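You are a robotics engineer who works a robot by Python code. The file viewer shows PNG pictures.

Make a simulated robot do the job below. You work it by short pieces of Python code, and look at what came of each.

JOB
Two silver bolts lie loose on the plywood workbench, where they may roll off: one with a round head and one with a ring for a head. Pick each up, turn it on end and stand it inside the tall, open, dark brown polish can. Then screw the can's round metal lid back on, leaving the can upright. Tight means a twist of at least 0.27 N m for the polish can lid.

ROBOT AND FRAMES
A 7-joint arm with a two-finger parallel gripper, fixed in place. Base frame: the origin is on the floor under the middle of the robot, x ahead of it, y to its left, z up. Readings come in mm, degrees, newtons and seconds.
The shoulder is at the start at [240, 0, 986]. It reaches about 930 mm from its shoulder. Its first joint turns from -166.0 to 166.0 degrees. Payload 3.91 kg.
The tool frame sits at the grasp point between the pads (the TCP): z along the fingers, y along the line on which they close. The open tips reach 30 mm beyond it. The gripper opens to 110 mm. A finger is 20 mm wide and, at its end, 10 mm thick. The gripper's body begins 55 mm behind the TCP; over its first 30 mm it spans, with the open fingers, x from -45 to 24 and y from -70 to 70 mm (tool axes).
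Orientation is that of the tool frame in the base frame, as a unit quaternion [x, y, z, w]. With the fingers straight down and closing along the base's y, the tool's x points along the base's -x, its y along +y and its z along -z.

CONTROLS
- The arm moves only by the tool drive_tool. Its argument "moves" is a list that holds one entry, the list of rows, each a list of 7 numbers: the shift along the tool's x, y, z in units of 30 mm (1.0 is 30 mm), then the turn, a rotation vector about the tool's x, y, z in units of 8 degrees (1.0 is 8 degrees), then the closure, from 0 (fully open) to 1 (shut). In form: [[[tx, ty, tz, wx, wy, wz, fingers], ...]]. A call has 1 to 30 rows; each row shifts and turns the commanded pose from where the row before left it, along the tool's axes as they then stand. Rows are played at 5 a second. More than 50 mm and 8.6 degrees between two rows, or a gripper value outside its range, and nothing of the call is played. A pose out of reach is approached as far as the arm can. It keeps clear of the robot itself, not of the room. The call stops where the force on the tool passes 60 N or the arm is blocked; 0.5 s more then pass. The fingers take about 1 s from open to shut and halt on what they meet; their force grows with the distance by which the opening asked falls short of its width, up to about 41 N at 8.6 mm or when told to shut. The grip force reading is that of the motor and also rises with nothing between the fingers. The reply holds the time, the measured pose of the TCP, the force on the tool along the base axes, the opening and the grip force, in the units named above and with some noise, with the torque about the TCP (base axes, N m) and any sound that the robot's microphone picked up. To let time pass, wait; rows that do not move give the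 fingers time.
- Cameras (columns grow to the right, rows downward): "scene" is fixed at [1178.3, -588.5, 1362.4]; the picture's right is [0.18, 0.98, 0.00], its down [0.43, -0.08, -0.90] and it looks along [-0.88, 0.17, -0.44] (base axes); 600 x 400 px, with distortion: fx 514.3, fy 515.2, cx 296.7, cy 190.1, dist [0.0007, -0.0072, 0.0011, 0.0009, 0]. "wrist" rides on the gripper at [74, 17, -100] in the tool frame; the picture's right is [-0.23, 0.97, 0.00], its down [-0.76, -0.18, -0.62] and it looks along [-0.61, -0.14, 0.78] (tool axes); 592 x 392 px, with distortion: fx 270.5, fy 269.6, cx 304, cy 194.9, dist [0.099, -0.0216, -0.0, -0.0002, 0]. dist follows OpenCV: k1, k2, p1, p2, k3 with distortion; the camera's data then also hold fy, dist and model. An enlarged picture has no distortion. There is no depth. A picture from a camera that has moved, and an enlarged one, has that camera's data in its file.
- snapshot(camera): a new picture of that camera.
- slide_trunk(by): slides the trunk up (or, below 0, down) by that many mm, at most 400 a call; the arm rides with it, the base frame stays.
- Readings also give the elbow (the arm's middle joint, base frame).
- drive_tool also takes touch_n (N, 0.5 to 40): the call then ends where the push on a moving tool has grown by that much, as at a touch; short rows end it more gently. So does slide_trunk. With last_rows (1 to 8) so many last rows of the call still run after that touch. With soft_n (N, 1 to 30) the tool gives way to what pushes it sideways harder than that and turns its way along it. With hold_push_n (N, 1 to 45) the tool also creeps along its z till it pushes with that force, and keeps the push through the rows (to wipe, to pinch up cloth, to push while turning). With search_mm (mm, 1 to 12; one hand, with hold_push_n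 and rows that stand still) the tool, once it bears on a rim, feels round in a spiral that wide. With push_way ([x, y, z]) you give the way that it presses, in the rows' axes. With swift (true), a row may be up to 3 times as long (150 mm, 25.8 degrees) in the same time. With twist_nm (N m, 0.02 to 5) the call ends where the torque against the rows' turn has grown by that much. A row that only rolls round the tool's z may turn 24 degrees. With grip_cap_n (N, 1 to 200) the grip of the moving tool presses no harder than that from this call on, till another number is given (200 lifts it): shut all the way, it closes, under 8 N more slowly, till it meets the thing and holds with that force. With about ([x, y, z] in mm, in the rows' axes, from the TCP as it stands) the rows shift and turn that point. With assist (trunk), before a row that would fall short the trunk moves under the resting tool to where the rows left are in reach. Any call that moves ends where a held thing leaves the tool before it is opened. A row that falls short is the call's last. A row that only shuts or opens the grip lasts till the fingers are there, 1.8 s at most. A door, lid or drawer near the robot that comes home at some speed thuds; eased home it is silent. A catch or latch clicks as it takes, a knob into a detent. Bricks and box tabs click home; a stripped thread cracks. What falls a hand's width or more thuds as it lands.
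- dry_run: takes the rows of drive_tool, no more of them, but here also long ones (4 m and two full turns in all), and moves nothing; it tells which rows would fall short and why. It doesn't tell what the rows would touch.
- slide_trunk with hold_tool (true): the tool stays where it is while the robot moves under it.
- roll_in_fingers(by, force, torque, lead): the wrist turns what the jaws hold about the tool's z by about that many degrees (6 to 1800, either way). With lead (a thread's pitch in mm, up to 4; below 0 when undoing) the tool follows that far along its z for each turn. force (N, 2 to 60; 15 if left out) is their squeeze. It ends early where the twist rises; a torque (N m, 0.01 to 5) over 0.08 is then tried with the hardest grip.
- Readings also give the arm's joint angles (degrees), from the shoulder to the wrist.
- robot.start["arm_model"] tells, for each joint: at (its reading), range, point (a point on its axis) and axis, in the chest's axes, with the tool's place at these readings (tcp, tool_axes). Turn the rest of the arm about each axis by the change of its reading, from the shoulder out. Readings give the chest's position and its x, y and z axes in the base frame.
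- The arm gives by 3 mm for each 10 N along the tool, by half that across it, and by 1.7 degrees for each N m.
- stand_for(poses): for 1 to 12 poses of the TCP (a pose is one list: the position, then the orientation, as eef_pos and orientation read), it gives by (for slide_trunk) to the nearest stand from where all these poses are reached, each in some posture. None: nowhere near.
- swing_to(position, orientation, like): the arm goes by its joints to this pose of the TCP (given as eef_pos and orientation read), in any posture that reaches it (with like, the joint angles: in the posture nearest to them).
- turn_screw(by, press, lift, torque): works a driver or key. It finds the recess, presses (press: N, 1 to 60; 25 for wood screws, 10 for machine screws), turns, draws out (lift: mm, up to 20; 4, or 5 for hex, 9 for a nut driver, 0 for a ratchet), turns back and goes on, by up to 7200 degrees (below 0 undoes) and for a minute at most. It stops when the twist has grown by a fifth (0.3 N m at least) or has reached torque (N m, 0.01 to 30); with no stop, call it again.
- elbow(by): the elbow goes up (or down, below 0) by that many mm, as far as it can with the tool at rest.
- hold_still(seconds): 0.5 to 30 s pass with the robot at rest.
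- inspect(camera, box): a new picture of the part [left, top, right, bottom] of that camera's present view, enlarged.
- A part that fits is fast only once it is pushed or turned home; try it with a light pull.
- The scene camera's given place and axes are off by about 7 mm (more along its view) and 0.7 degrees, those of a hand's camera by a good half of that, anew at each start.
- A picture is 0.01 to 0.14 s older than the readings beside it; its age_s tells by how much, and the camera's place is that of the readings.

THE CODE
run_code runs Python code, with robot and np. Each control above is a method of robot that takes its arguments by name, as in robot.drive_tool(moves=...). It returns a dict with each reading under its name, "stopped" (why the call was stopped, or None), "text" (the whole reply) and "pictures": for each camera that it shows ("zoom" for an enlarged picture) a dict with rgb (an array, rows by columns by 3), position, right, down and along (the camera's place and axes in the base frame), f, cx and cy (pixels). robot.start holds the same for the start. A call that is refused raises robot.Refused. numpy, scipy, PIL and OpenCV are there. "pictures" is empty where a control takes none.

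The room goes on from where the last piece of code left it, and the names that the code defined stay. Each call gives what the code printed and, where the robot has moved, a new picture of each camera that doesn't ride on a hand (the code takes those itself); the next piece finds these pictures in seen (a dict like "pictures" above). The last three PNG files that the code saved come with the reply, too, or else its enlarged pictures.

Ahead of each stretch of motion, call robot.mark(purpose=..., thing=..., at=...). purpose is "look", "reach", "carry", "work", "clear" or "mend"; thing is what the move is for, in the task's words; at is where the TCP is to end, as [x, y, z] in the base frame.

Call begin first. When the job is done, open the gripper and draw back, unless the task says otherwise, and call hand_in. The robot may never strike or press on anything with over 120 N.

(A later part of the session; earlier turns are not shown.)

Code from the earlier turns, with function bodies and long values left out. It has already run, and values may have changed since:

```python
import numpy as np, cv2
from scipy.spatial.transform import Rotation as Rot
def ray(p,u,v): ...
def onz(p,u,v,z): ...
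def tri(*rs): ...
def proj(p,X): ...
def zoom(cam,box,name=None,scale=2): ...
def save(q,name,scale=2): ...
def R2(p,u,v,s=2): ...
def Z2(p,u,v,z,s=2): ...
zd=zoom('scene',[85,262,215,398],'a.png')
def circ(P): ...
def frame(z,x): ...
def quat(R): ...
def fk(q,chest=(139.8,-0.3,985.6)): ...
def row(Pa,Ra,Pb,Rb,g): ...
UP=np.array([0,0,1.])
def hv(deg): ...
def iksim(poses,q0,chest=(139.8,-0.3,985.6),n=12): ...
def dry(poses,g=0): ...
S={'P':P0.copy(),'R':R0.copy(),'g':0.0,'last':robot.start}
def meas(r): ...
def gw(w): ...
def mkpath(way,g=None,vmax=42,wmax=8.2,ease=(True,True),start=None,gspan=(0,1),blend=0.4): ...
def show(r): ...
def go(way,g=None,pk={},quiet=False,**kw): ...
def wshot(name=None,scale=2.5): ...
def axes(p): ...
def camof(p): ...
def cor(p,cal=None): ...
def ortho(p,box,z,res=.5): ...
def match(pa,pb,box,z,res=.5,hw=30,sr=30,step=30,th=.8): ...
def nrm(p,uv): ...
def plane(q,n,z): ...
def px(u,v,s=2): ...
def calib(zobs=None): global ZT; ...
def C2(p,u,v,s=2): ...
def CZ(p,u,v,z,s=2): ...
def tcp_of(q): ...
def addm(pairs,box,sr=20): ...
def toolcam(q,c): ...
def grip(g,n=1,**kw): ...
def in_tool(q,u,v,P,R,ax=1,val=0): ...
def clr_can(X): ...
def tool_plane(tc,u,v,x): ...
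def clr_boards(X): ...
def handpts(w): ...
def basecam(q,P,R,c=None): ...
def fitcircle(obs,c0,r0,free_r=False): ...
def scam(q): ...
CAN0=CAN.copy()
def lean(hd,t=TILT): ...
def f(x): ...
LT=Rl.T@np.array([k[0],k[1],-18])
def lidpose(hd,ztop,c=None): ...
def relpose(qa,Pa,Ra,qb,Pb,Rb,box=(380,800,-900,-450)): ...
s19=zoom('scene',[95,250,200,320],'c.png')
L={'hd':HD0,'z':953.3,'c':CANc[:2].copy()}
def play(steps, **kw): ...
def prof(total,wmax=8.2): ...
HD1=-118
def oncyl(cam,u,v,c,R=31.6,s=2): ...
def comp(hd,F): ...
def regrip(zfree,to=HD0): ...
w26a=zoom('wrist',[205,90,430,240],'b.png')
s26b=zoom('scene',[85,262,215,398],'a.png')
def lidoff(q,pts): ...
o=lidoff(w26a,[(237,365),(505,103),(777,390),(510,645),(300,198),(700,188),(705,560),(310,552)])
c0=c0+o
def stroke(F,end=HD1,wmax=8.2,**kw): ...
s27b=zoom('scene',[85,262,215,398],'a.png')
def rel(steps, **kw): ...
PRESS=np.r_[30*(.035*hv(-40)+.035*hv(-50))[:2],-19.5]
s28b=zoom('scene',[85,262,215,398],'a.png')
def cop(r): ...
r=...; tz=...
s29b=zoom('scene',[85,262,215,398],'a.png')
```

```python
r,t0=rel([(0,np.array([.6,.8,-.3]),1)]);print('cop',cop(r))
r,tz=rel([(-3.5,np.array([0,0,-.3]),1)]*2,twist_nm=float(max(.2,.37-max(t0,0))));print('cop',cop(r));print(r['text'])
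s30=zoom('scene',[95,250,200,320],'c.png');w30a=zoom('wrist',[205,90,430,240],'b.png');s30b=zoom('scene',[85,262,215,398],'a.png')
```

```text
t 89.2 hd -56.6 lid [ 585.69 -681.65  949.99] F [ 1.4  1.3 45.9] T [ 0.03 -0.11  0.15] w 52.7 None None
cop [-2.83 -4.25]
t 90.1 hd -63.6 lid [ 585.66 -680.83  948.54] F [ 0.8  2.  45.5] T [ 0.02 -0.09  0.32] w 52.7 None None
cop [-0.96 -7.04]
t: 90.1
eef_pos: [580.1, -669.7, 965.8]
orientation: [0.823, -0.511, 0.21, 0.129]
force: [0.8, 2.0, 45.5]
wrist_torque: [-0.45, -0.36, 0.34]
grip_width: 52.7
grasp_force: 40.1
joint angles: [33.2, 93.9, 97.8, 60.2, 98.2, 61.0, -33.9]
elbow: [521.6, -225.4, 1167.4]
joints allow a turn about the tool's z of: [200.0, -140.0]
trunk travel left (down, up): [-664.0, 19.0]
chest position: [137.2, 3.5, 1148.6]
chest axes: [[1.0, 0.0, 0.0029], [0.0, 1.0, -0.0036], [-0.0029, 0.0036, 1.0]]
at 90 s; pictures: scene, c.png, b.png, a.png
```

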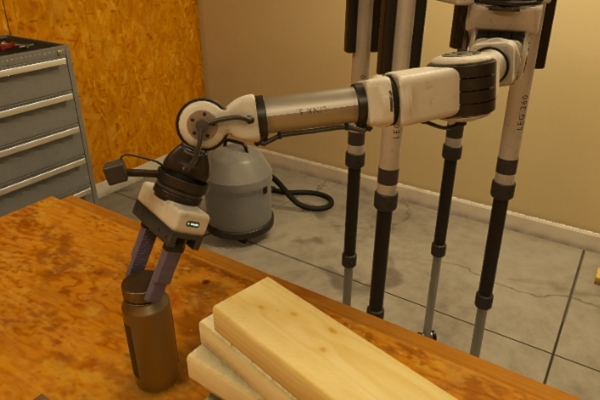

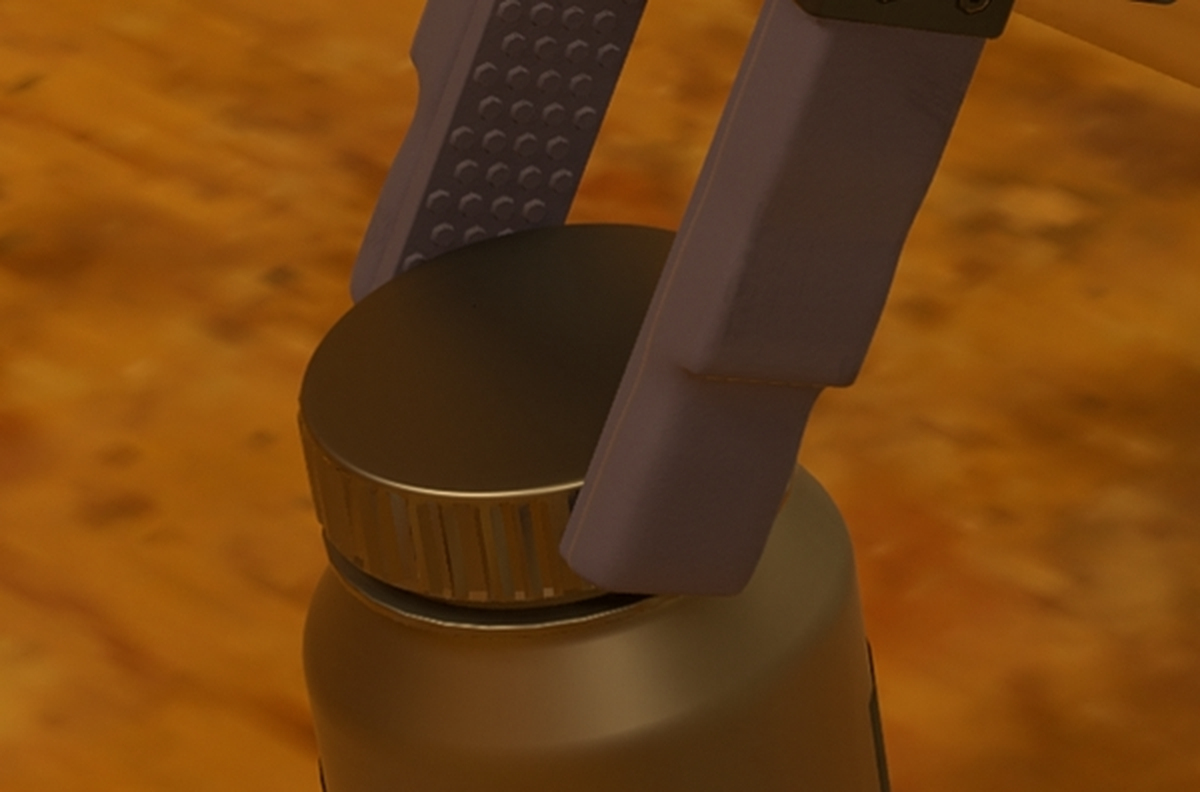

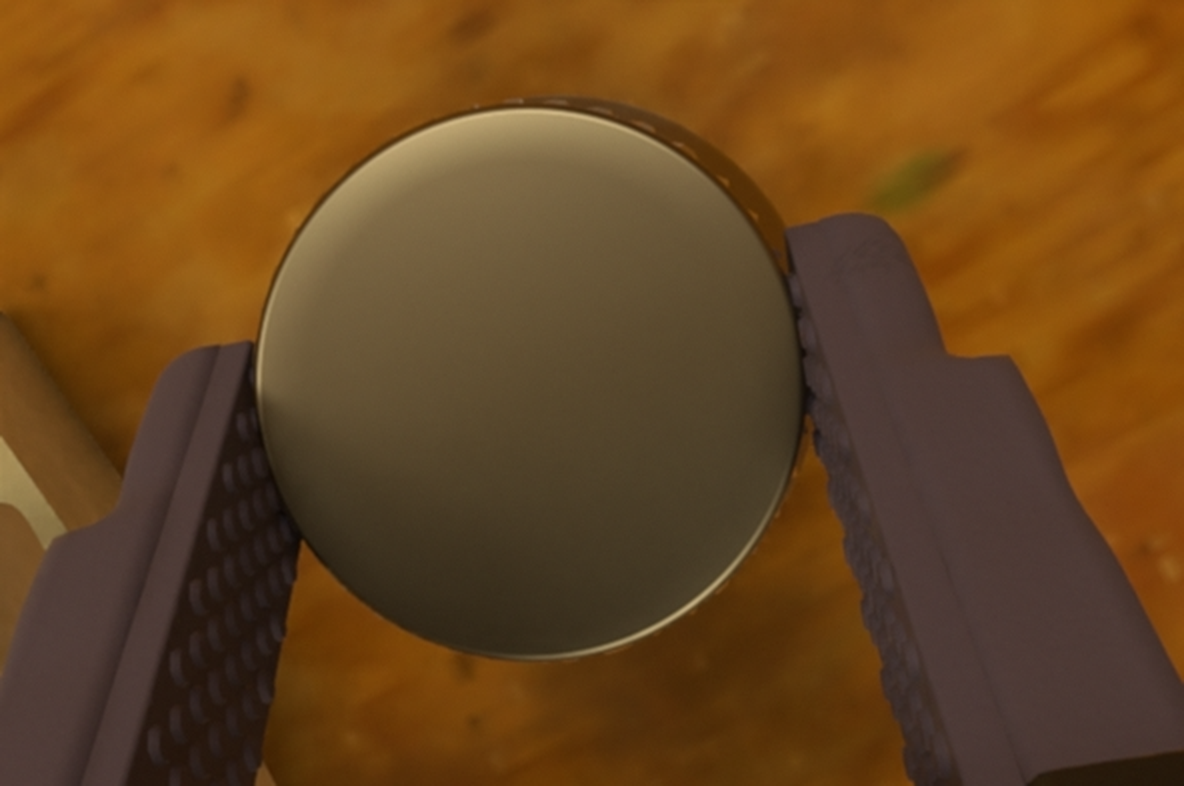

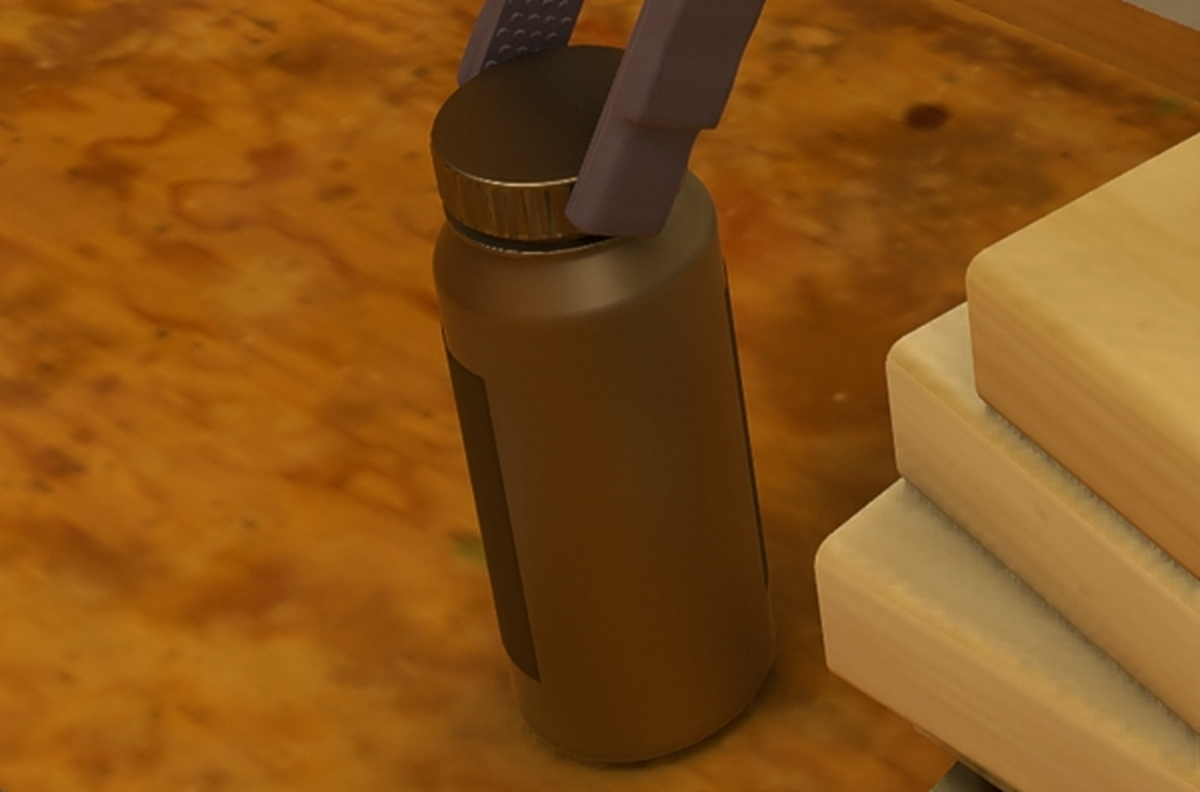

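```python
def edgeA(q,c):
    # angle of the label's edge, from the brightness step round the can
    cam=scam(q);ang=np.arange(-62,-5,.25);G=q['rgb'][...,0].astype(np.float32);prof_=0
    for z in np.arange(812,892,2.):
        uv=proj(cam,np.c_[c[0]+31.6*np.cos(np.radians(ang)),c[1]+31.6*np.sin(np.radians(ang)),z+0*ang]).astype(np.float32)
        prof_=prof_+cv2.remap(G,uv[None,:,0],uv[None,:,1],cv2.INTER_LINEAR)[0]
    d=np.convolve(np.gradient(prof_),np.ones(7)/7,'same');return ang[np.argmax(d)]
def centre(q,pts): return circ([Z2(scam(q),u,v,932.6) for u,v in pts])[0]
ref=np.array([579.46,-680.15])
def cshift(du,dv): return ref+(Z2(scam(s19),545+du,583+dv,932.6)-Z2(scam(s19),545,583,932.6))[:2]
for nm,q,c,hd in [('26',s26b,cshift(14,7),-7.6),('27',s27b,cshift(-15,27),-40.2),('28',s28b,cshift(-26,41),-51.3),('29',s29b,cshift(-29,42),-56.1),('30',s30b,cshift(-33,45),-63.6)]:
    a=edgeA(q,c);print(nm,c,'label',a,'hand',hd,'hand-can',round(hd-a,1))
print('start',edgeA(zd,CAN0))
print(fitcircle([(scam(s30),[(299,405),(315,352),(355,305),(420,261),(500,235),(600,223),(675,232),(320,448),(380,483),(470,495),(570,486)])],[586,-681,950],26.6))
```

```text
26 [ 581.09 -678.48] label -20.0 hand -7.6 hand-can 12.4
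27 [ 584.16 -681.5 ] label -26.0 hand -40.2 hand-can -14.2
28 [ 586.5  -682.56] label -35.0 hand -51.3 hand-can -16.3
29 [ 586.62 -682.88] label -36.75 hand -56.1 hand-can -19.4
30 [ 587.08 -683.29] label -40.25 hand -63.6 hand-can -23.4
start -23.25
(array([ 585.77, -683.29,  950.05]), array([ 0.16, -0.17]), np.float64(26.598221357446207), np.float64(0.33051305736438863))
at 90 s; pictures: none, as the robot has not moved
```

```python
r,tz=rel([(-3.2,np.array([0,.25,-.9]),1)]*2,twist_nm=.5);print('cop',cop(r));show(r)
s31=zoom('scene',[95,250,200,320],'c.png');w31a=zoom('wrist',[205,90,430,240],'b.png');s31b=zoom('scene',[85,262,215,398],'a.png')
print(edgeA(s31b,cshift(-33,45)))
```

```text
t 91.0 hd -69.7 lid [ 585.42 -681.69  946.78] F [ 0.6  0.3 46.5] T [ 0.03 -0.07  0.33] w 52.9 None None
cop [-0.61 -0.49]
t: 91.0 | eef_pos: [581.0, -670.0, 964.0] | orientation: [0.795, -0.554, 0.205, 0.14] | force: [0.6, 0.3, 46.5] | wrist_torque: [-0.51, -0.29, 0.34] | grip_width: 52.9 | grasp_force: 40.1 | joint angles: [32.0, 92.9, 96.6, 60.4, 96.5, 59.6, -26.0] | elbow: [529.6, -218.9, 1163.5] | joints allow a turn about the tool's z of: [190.0, -150.0] | trunk travel left (down, up): [-664.0, 19.0] | chest position: [137.1, 3.5, 1148.6]  | STOP: None 
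-43.5
at 91 s; pictures: scene, c.png, b.png, a.png
```

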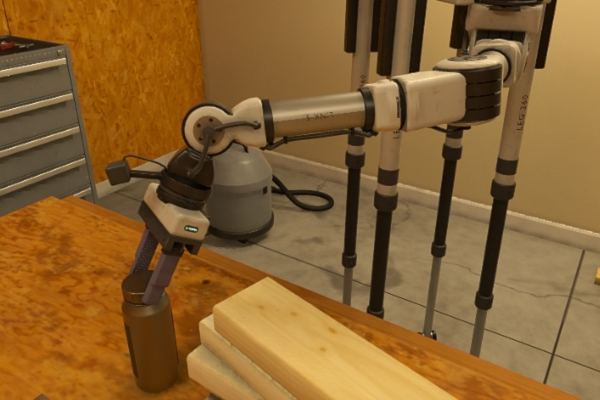

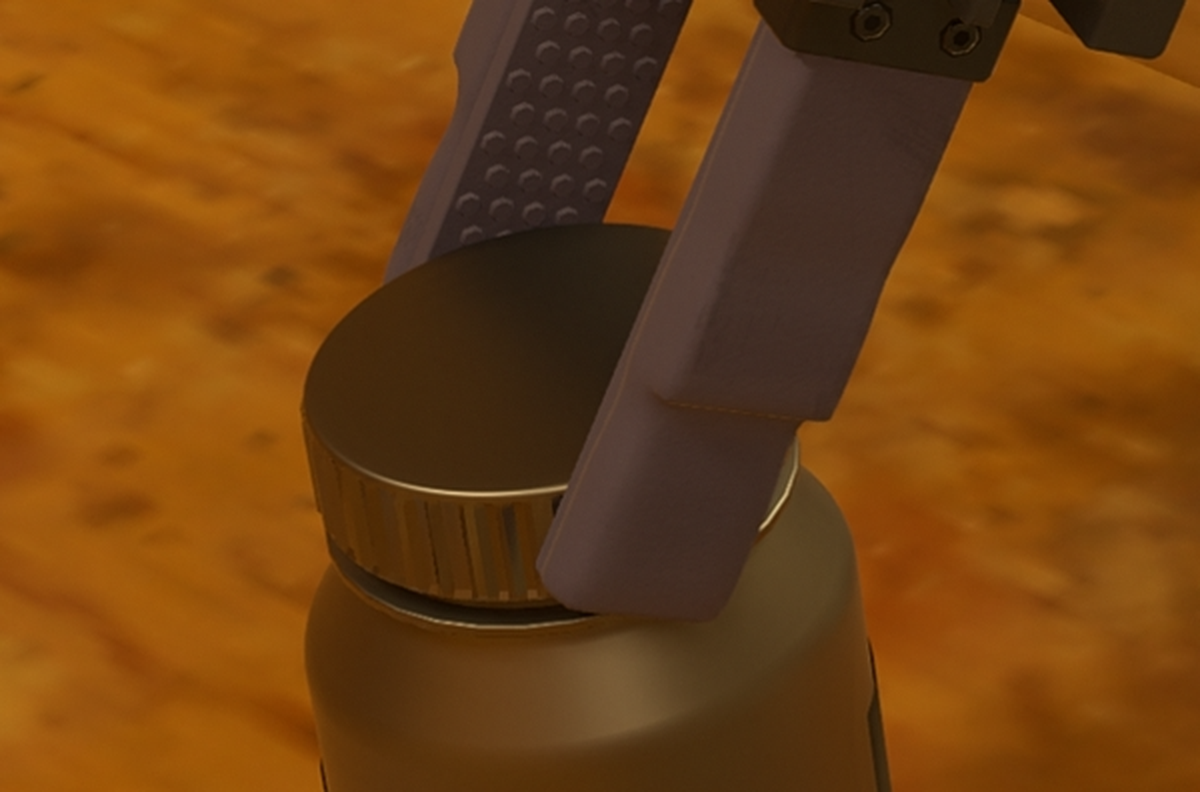

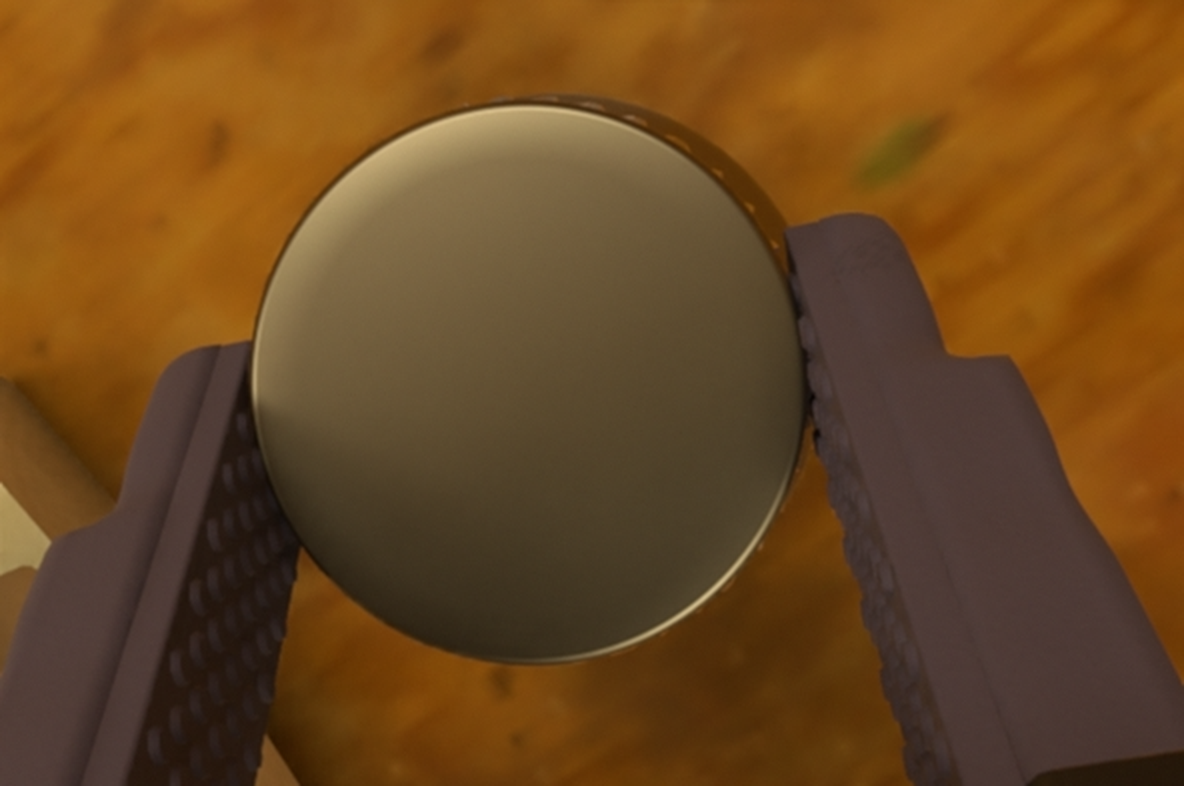

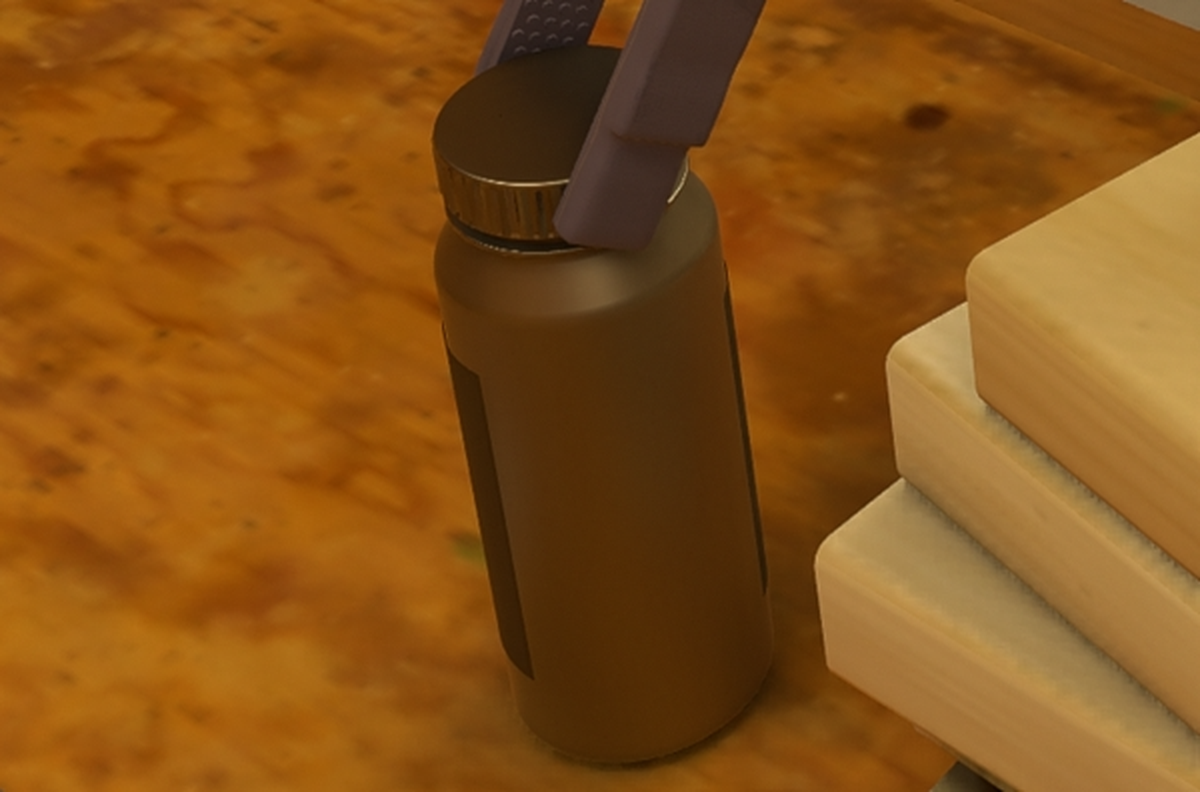

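```python
Pend=S['P']+np.array([-22,60,150.])
robot.mark(purpose='clear',thing="the can's round metal lid",at=Pend.round().tolist())
r,tz=rel([(0,np.array([.4,-.8,27.5])*t,1) for t in (.2,.32,.3,.18)])
if r['force'][2]<8:
    r=grip(gw(75))
    r=go([(S['P']+30*UP,S['R']),(Pend,S['R'])],g=0.0,pk=dict(vmax=32,gspan=(0,.6)))
s32=zoom('scene',[95,250,200,320],'c.png');w32=wshot('b.png');s32b=zoom('scene',[85,262,215,398],'a.png')
print(edgeA(s32b,cshift(-33,45)))
```

```text
t 92.0 hd -70.4 lid [ 586.81 -682.62  946.2 ] F [ 0.6 -1.4  4.2] T [-0.29 -0.14 -0.  ] w 52.9 None None
t: 93.3 | eef_pos: [583.0, -671.6, 963.9] | orientation: [0.793, -0.561, 0.193, 0.137] | force: [0.1, 0.6, 0.1] | mean force: [0.06, -0.07, -0.75] | wrist_torque: [0.02, -0.01, -0.04] | grip_width: 75.0 | grasp_force: 0.1 | joint angles: [32.4, 93.3, 96.1, 59.3, 94.8, 61.2, -24.0] | elbow: [524.6, -221.8, 1165.3] | joints allow a turn about the tool's z of: [190.0, -150.0] | trunk travel left (down, up): [-663.0, 19.0] | chest position: [139.8, 0.2, 1147.8]  | STOP: None 
t: 95.1 | eef_pos: [561.1, -611.0, 1086.1] | orientation: [0.795, -0.562, 0.187, 0.13] | force: [1.2, 0.0, 0.3] | wrist_torque: [0.0, -0.03, 0.03] | grip_width: 108.6 | grasp_force: 0.1 | joint angles: [22.3, 104.3, 89.7, 75.8, 89.0, 70.7, -29.8] | elbow: [548.1, -166.5, 1234.8] | joints allow a turn about the tool's z of: [200.0, -140.0] | trunk travel left (down, up): [-663.0, 19.0] | chest position: [139.8, 0.3, 1147.8]  | STOP: None 
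7 rows; err [ 1.2  -1.56 -1.3 ] [ 0.39 -0.02  0.18]
-43.75
at 95 s; pictures: scene, c.png, b.png, a.png
```

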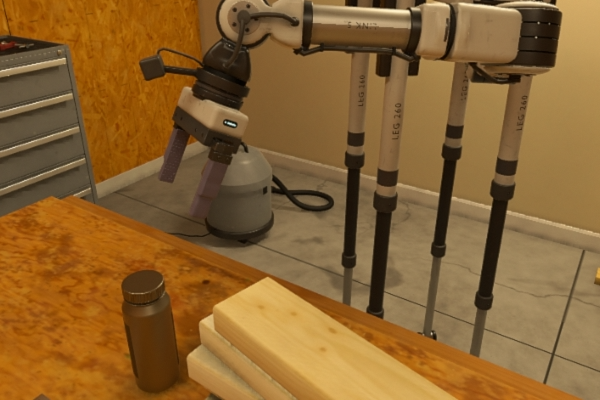

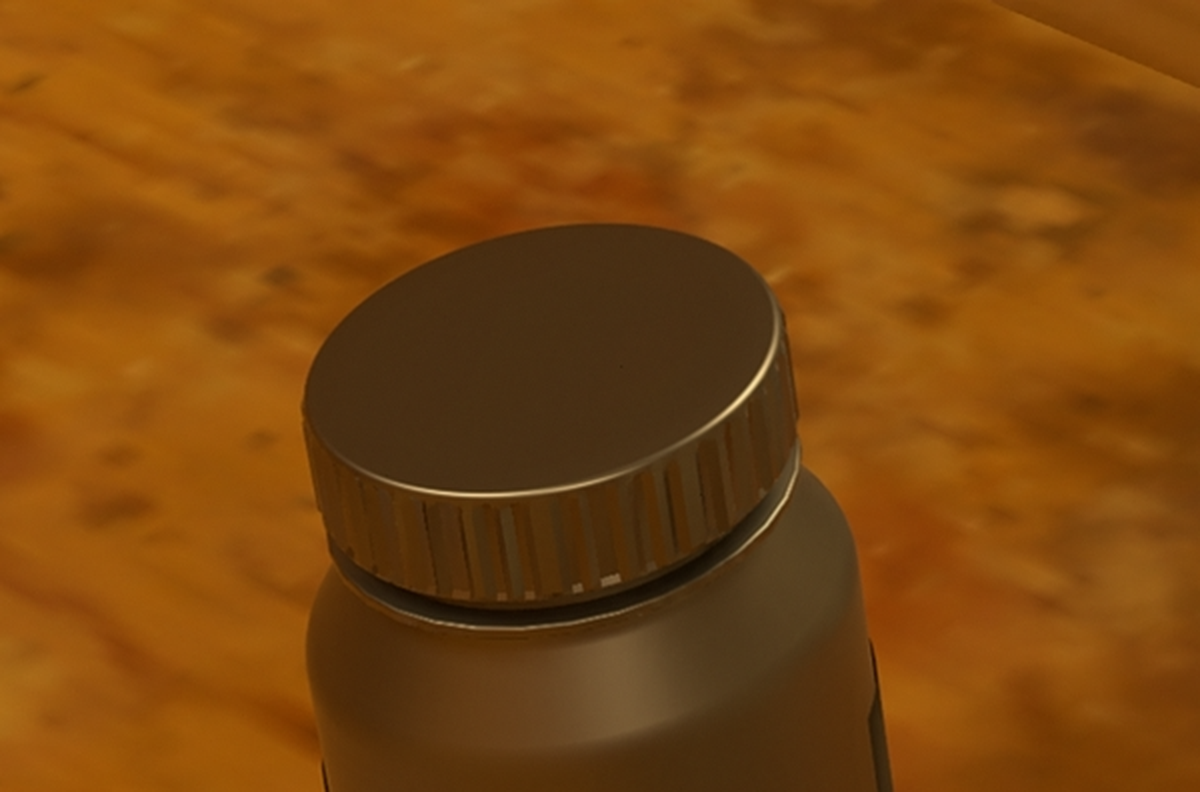

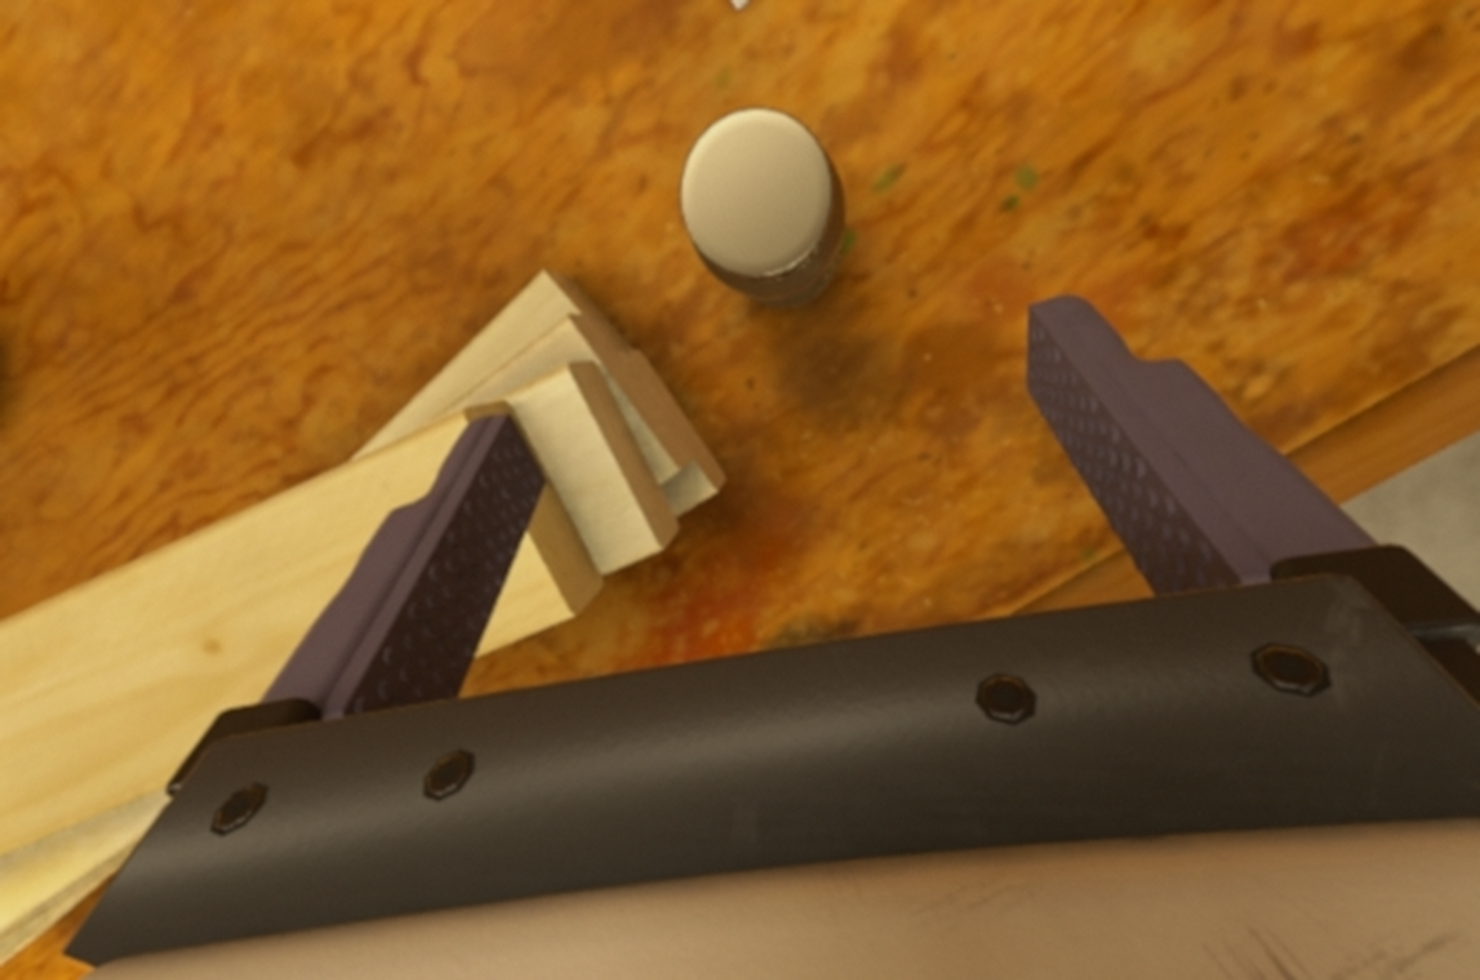

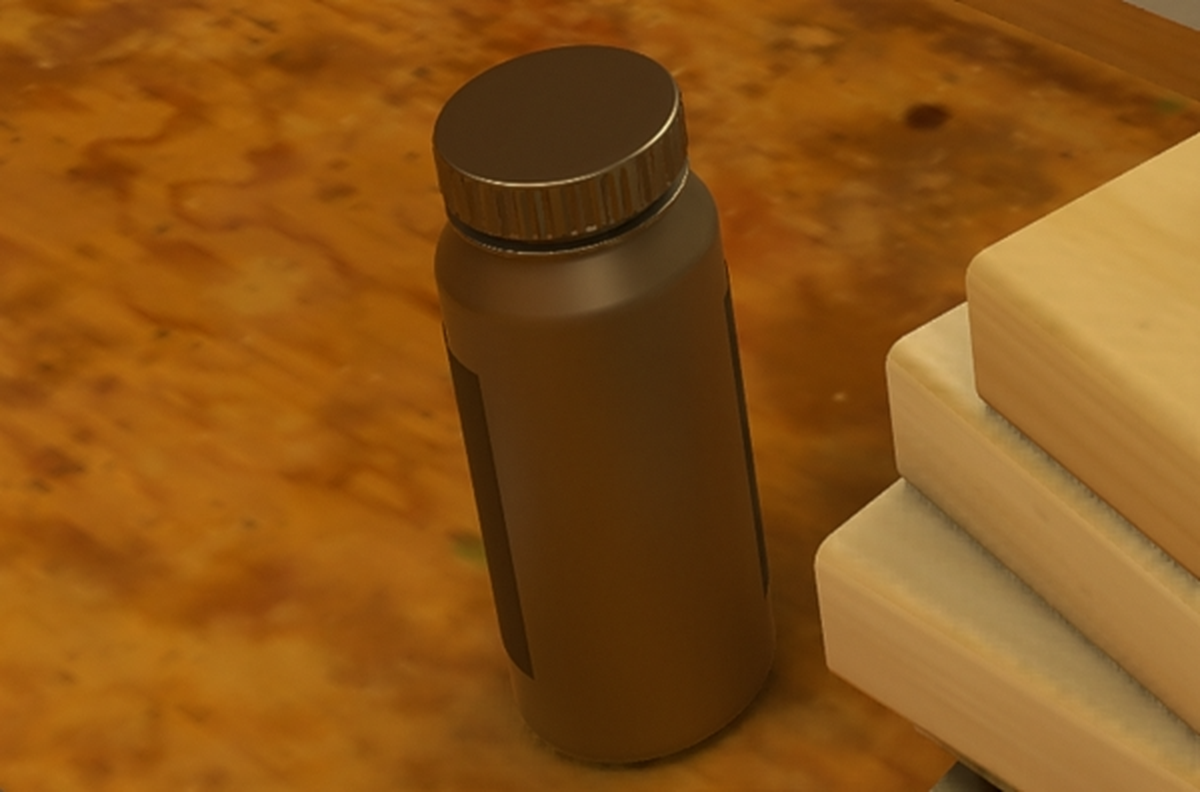

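Request:
hand_in()

```text
Handed in.
```

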